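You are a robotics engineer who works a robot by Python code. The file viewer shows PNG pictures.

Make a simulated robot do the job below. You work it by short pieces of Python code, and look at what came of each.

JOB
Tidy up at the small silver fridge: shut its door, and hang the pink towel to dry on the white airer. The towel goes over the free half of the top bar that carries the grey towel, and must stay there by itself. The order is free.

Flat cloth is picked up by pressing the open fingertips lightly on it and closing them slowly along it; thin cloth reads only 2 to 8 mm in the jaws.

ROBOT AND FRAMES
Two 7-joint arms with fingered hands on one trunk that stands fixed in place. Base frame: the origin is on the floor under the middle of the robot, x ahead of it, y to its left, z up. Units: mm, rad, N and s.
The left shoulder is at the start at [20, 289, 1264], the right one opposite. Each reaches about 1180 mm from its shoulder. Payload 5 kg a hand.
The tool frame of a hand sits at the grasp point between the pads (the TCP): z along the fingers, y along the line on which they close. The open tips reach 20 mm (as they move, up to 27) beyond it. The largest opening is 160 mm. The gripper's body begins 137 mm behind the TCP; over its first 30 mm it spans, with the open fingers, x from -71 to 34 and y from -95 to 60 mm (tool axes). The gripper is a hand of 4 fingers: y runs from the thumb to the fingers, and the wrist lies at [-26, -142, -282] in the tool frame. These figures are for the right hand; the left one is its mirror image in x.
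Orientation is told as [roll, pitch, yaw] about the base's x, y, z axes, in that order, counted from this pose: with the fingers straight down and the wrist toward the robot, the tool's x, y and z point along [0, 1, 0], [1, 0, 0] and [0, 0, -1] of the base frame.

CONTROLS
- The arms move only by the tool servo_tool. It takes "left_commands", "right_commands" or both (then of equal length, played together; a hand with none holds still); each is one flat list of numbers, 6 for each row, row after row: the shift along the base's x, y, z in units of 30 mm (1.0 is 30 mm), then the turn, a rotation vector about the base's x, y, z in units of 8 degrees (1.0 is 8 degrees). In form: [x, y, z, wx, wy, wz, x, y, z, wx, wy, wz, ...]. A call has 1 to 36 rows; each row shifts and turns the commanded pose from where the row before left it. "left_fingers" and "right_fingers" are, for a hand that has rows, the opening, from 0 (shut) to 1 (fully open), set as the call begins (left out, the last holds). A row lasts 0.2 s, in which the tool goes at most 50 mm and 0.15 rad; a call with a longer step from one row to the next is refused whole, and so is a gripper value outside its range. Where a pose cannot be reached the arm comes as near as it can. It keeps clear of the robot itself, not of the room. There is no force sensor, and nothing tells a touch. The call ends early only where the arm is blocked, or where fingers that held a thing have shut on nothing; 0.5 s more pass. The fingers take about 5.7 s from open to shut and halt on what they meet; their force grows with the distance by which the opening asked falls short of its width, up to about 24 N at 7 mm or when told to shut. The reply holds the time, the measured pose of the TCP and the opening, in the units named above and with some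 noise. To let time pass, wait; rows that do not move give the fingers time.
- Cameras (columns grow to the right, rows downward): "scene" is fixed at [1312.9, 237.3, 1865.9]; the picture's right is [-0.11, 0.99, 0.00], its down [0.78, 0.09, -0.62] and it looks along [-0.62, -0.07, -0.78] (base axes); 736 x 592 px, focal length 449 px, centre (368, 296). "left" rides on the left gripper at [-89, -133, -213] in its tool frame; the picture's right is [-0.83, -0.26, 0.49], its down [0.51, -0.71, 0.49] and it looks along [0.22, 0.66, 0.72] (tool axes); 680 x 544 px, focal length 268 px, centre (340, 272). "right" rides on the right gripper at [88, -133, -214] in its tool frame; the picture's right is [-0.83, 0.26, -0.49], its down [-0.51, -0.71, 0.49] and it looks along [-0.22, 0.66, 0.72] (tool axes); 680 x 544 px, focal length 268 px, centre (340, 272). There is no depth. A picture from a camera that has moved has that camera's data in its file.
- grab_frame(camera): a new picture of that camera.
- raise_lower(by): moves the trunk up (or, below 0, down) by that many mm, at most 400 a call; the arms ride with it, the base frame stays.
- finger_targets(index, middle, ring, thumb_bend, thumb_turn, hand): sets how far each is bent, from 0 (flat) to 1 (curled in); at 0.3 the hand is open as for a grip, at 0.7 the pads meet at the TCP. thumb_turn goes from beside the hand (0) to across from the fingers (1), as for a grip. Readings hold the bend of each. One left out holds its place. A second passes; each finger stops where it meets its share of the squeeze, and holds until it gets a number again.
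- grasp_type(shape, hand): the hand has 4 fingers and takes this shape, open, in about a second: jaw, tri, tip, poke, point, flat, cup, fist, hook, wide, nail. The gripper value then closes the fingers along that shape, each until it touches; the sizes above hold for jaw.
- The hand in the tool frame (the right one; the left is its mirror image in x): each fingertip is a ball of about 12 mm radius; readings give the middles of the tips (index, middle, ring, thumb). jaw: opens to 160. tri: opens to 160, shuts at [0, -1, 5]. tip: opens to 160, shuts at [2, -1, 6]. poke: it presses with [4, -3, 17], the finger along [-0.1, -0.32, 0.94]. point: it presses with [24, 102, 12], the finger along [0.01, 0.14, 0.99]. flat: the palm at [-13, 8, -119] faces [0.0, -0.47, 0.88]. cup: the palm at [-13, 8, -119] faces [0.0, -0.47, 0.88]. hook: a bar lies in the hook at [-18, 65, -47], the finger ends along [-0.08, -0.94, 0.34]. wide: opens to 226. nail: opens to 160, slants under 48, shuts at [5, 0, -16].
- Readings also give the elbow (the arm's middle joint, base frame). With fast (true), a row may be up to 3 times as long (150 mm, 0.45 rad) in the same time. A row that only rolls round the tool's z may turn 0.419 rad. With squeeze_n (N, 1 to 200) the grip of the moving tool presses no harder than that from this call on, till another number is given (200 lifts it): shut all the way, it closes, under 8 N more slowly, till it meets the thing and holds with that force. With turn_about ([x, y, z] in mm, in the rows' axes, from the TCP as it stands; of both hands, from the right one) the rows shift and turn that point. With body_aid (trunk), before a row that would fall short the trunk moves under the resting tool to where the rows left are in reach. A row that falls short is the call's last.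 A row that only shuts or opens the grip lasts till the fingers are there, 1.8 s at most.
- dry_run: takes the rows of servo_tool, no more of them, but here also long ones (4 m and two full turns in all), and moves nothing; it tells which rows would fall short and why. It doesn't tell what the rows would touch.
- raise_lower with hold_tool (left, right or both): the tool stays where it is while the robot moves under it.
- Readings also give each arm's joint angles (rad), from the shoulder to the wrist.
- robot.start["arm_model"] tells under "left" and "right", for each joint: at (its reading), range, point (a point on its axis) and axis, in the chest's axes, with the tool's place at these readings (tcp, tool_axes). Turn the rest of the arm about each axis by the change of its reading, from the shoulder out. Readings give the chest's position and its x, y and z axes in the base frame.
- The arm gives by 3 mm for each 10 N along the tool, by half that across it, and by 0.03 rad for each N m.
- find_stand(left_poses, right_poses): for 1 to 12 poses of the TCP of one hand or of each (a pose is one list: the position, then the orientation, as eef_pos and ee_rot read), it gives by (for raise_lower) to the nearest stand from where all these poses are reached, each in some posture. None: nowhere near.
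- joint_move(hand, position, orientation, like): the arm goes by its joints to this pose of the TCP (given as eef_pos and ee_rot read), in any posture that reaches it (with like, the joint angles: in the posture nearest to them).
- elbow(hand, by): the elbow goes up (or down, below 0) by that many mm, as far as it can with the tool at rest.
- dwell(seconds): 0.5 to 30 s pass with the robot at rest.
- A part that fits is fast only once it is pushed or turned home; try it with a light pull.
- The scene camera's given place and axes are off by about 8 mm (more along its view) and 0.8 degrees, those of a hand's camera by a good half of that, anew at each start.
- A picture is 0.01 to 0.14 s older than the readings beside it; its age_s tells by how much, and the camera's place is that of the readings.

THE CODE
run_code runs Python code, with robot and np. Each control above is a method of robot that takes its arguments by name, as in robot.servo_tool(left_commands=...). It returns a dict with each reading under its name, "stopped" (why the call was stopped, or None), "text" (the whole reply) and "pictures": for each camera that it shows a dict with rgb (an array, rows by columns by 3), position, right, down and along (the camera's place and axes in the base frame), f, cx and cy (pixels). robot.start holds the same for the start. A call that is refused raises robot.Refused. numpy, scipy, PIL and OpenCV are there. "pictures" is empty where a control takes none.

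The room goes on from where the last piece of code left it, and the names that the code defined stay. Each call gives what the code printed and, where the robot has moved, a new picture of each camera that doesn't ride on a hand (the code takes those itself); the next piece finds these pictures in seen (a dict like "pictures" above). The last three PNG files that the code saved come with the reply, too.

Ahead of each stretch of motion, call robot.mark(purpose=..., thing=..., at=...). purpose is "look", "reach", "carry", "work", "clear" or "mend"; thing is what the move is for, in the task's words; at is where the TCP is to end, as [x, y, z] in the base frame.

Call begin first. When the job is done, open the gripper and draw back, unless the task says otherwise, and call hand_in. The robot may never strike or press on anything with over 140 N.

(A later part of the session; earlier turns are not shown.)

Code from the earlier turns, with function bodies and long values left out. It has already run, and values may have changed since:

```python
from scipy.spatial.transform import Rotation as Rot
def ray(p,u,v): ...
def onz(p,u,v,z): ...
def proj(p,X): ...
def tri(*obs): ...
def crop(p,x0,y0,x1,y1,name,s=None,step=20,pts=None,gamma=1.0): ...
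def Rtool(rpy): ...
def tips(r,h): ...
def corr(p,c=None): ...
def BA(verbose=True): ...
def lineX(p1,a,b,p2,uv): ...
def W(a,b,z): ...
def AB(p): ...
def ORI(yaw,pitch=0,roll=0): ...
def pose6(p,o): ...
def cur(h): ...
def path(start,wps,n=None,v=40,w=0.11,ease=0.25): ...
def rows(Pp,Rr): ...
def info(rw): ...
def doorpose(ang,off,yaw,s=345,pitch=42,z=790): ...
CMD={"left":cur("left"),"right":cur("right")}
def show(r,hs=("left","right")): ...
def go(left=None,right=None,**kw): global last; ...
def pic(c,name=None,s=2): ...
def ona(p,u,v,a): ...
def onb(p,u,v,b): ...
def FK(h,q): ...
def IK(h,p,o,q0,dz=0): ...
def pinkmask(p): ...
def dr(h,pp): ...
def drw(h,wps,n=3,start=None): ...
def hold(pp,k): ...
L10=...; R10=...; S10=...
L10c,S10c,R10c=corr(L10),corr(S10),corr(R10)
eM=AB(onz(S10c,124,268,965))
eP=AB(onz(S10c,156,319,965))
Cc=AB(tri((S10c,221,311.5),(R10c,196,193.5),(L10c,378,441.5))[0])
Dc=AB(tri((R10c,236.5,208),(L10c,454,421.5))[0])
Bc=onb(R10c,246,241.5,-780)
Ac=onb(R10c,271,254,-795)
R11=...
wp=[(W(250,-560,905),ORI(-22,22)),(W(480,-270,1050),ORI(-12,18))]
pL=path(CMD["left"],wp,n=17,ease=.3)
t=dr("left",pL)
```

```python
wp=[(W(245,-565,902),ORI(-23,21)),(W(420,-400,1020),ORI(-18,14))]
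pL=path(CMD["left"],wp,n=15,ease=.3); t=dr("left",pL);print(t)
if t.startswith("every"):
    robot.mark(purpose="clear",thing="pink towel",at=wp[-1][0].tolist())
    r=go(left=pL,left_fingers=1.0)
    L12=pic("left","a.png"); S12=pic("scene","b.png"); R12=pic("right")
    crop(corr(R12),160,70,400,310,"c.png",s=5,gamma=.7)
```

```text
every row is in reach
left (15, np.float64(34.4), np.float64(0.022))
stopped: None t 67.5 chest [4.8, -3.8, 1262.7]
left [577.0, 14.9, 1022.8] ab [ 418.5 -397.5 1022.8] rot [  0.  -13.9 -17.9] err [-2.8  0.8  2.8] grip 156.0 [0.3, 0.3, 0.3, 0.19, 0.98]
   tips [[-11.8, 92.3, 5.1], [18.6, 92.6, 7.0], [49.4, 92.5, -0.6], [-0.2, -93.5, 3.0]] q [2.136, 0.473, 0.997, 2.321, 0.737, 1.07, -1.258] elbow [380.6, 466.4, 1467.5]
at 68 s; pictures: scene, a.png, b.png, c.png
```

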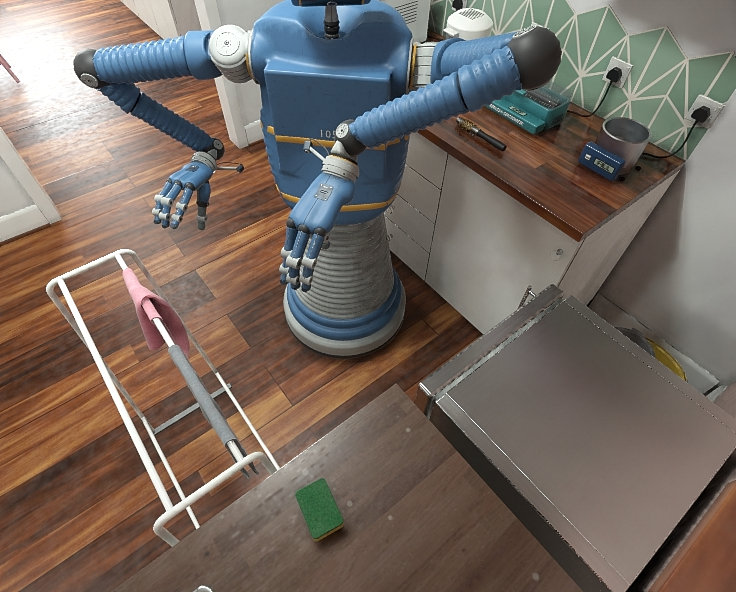

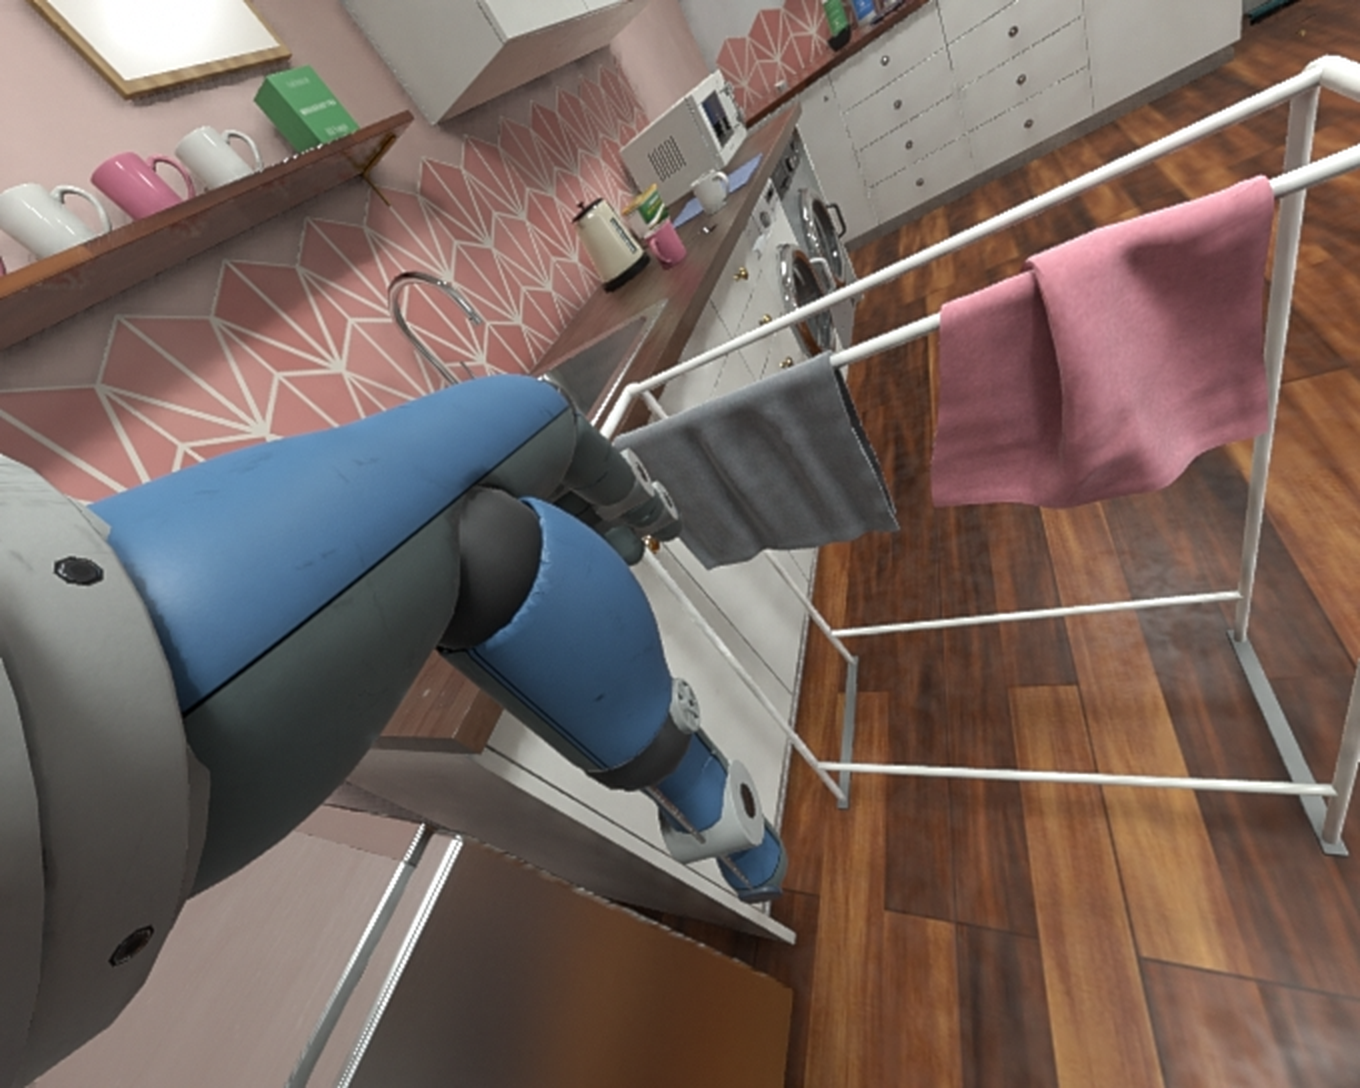

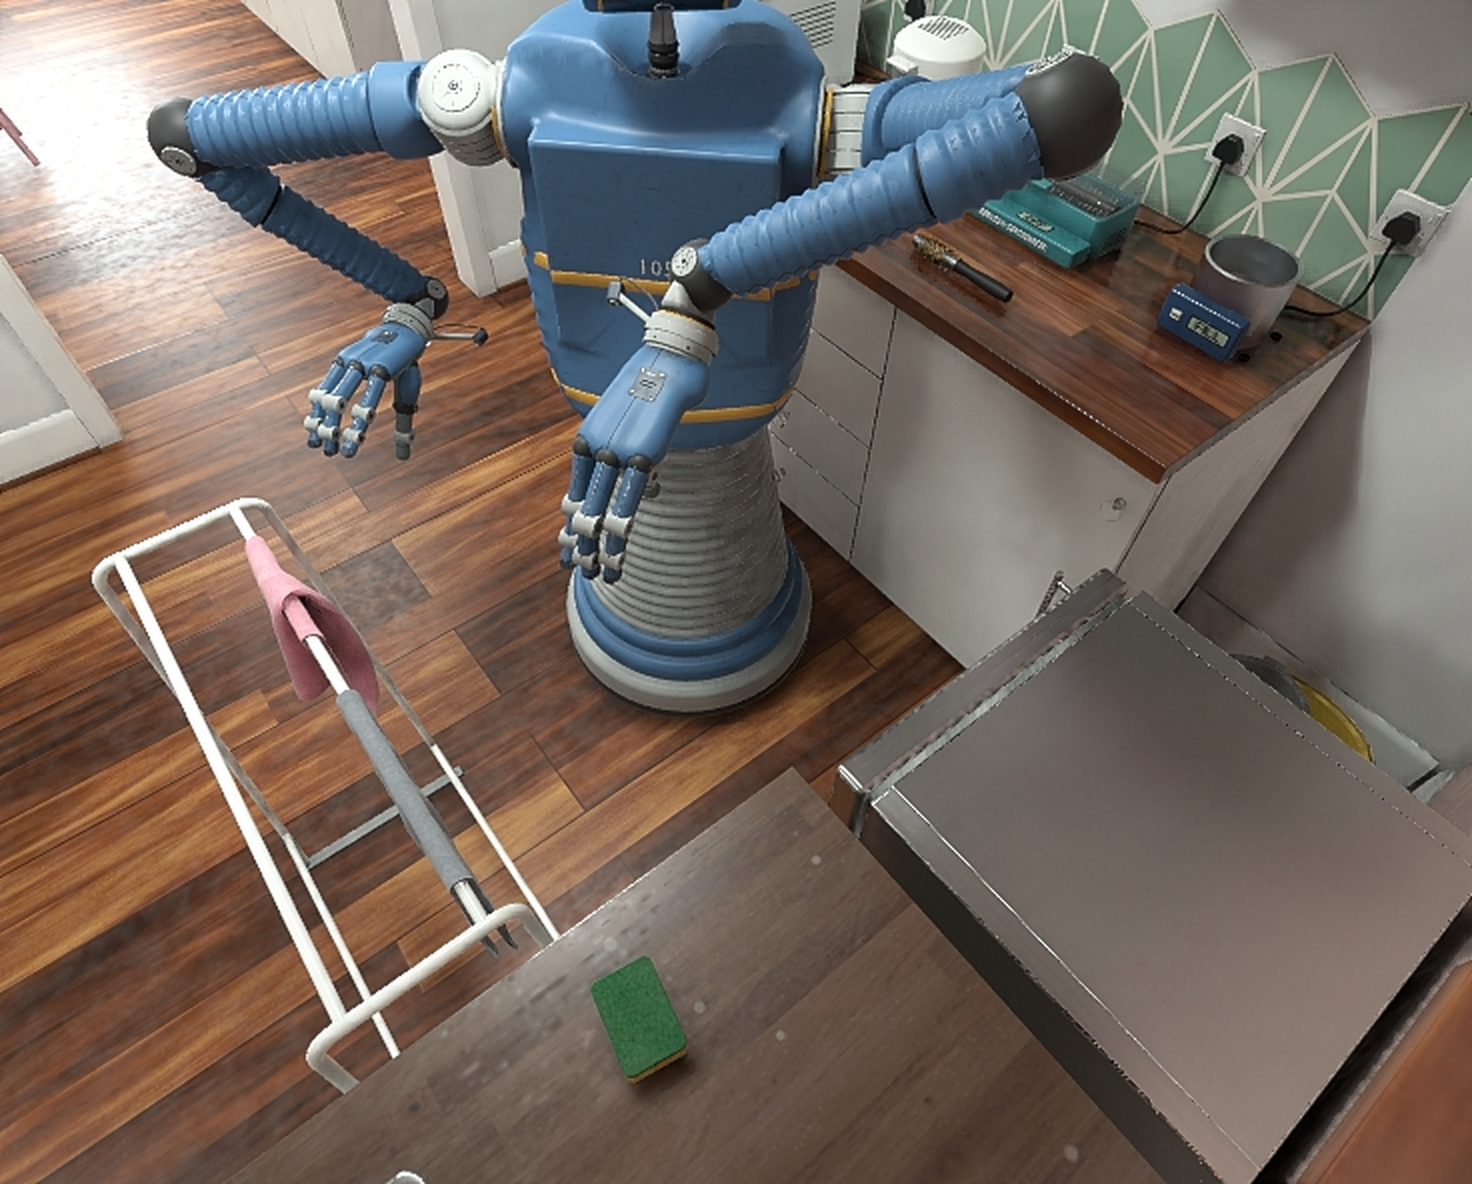

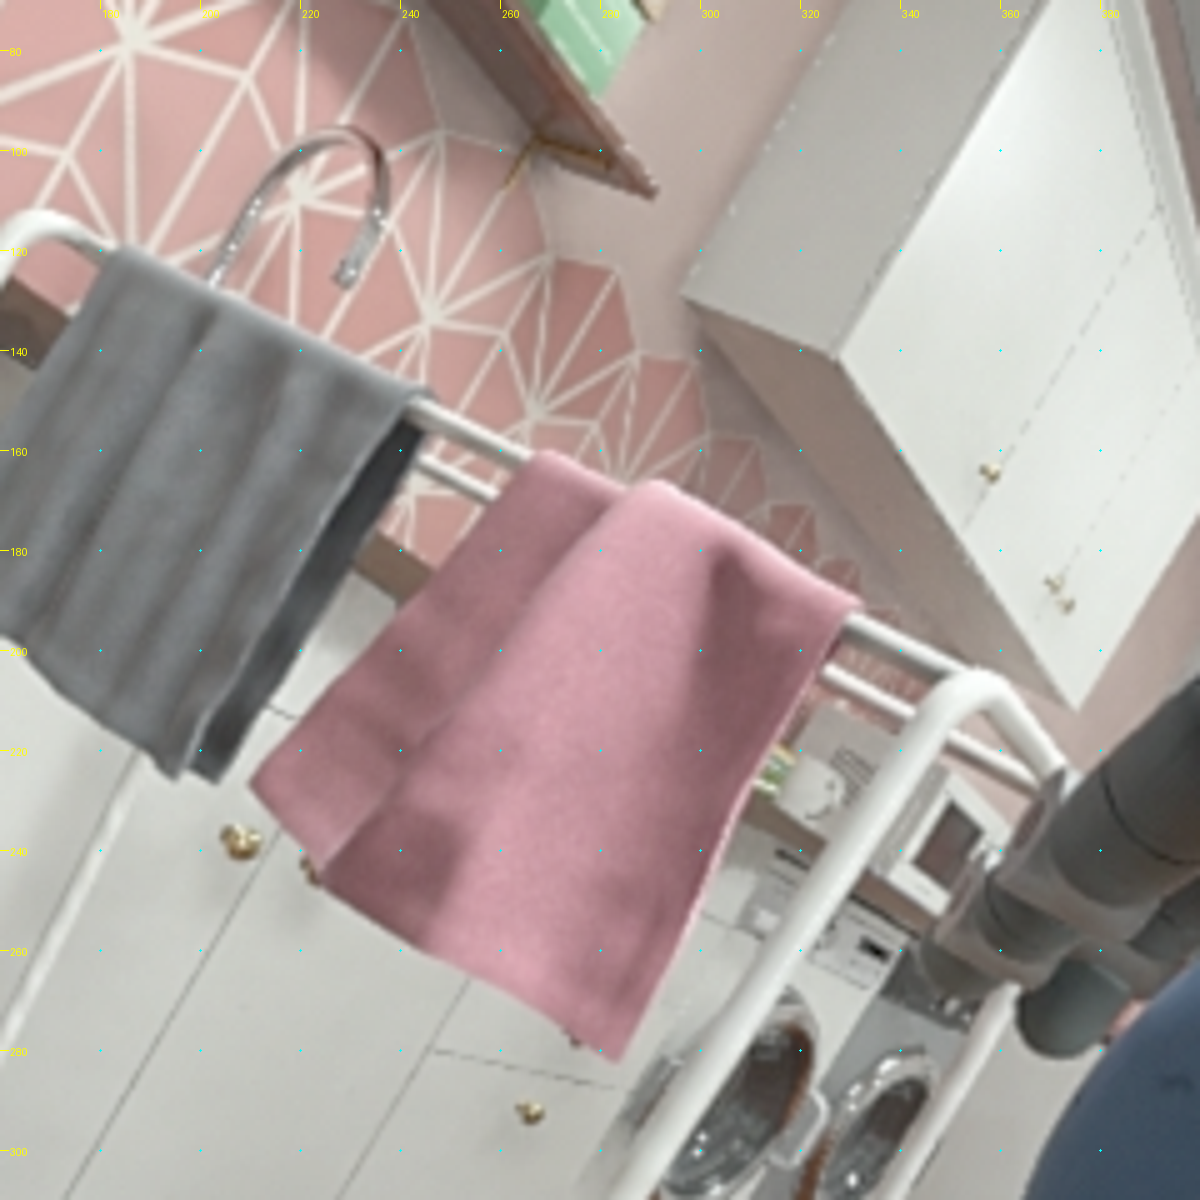

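```python
r=robot.dwell(seconds=5); last=r
R13=pic("right"); S13=pic("scene")
def low(p):
    q=dict(p); a=p["rgb"].copy(); a[:150]=0; a[300:]=0; a[:,:205]=0; a[:,340:]=0; q["rgb"]=a
    m=pinkmask(q); pc=corr(p); out=[]
    for u in (215,230,250,270,283):
        v=np.nonzero(m[:,u])[0].max(); out.append(round(float(onb(pc,u+.5,v+1,-755)[2])))
    return out
for p in (R11,R12,R13): print(low(p))
crop(corr(S13),400,260,620,420,"a.png",s=5); crop(corr(S13),40,230,280,430,"b.png",s=4)
```

```text
[734, 724, 728, 736, 741]
[734, 721, 730, 736, 739]
[732, 722, 728, 736, 739]
at 73 s; pictures: scene, a.png, b.png
```

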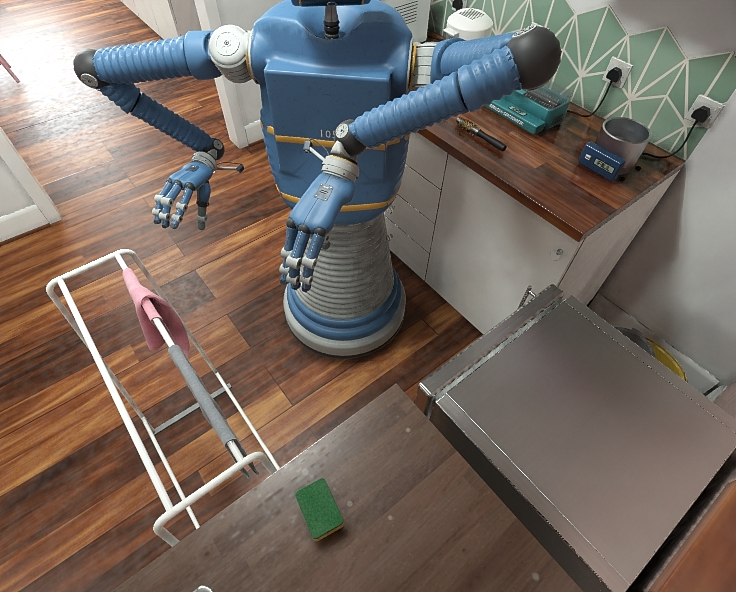

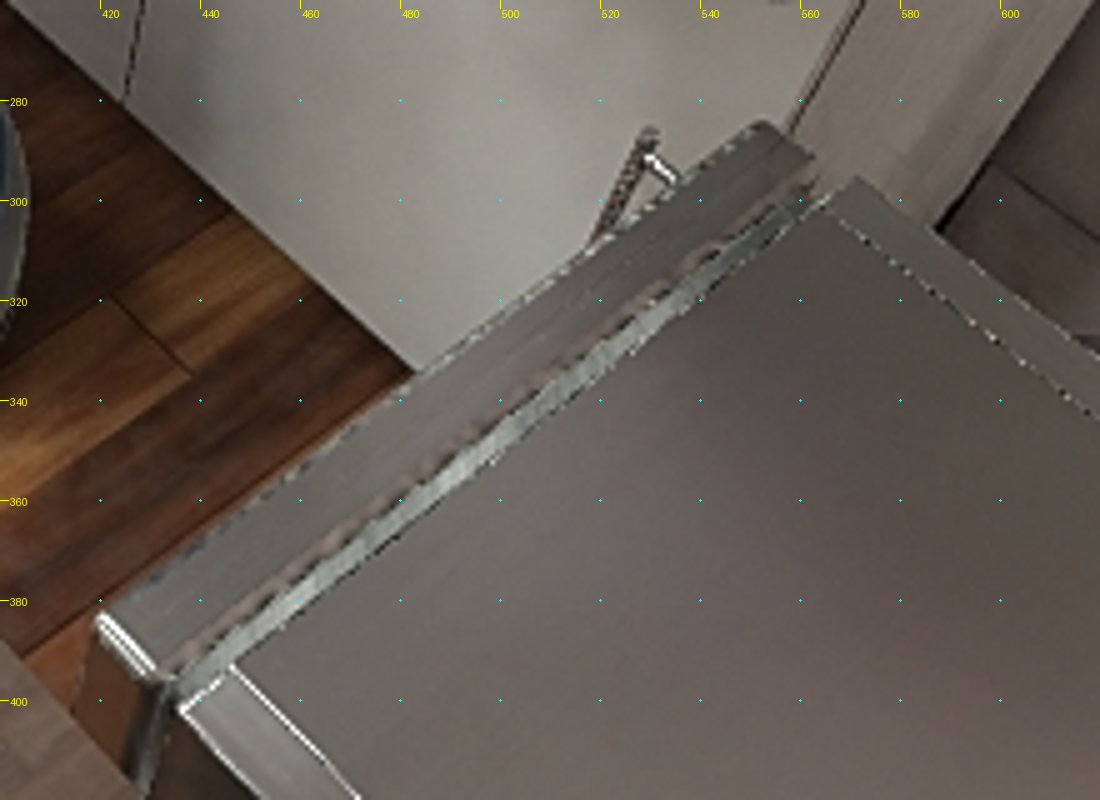

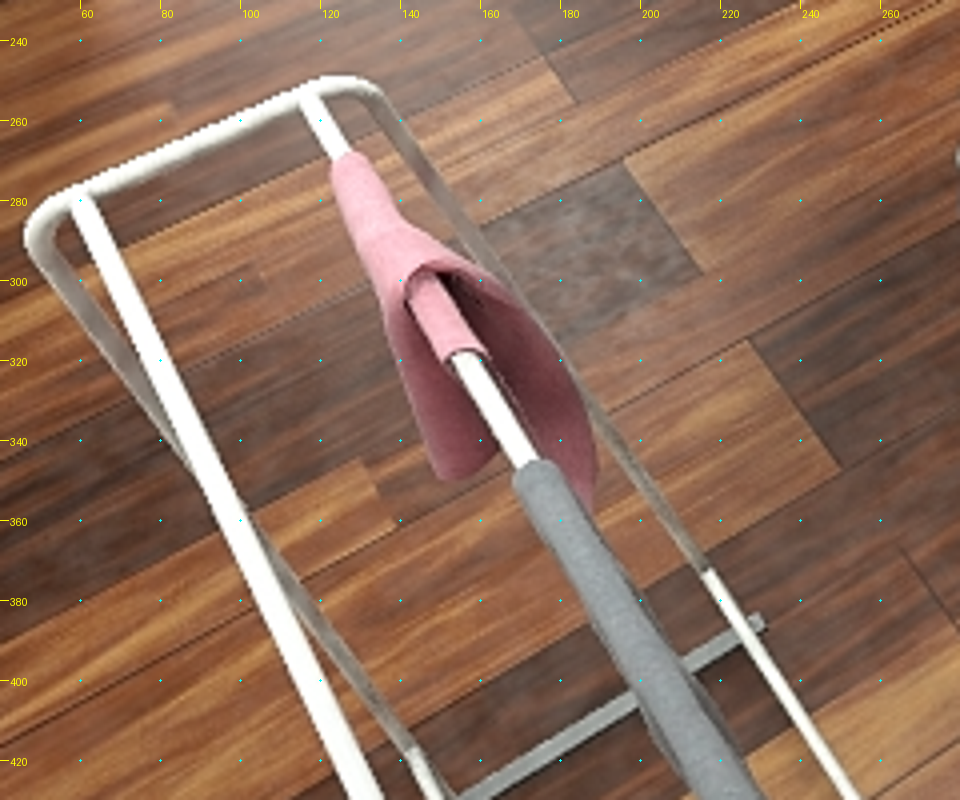

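Request:
hand_in()

```text
Handed in.
```

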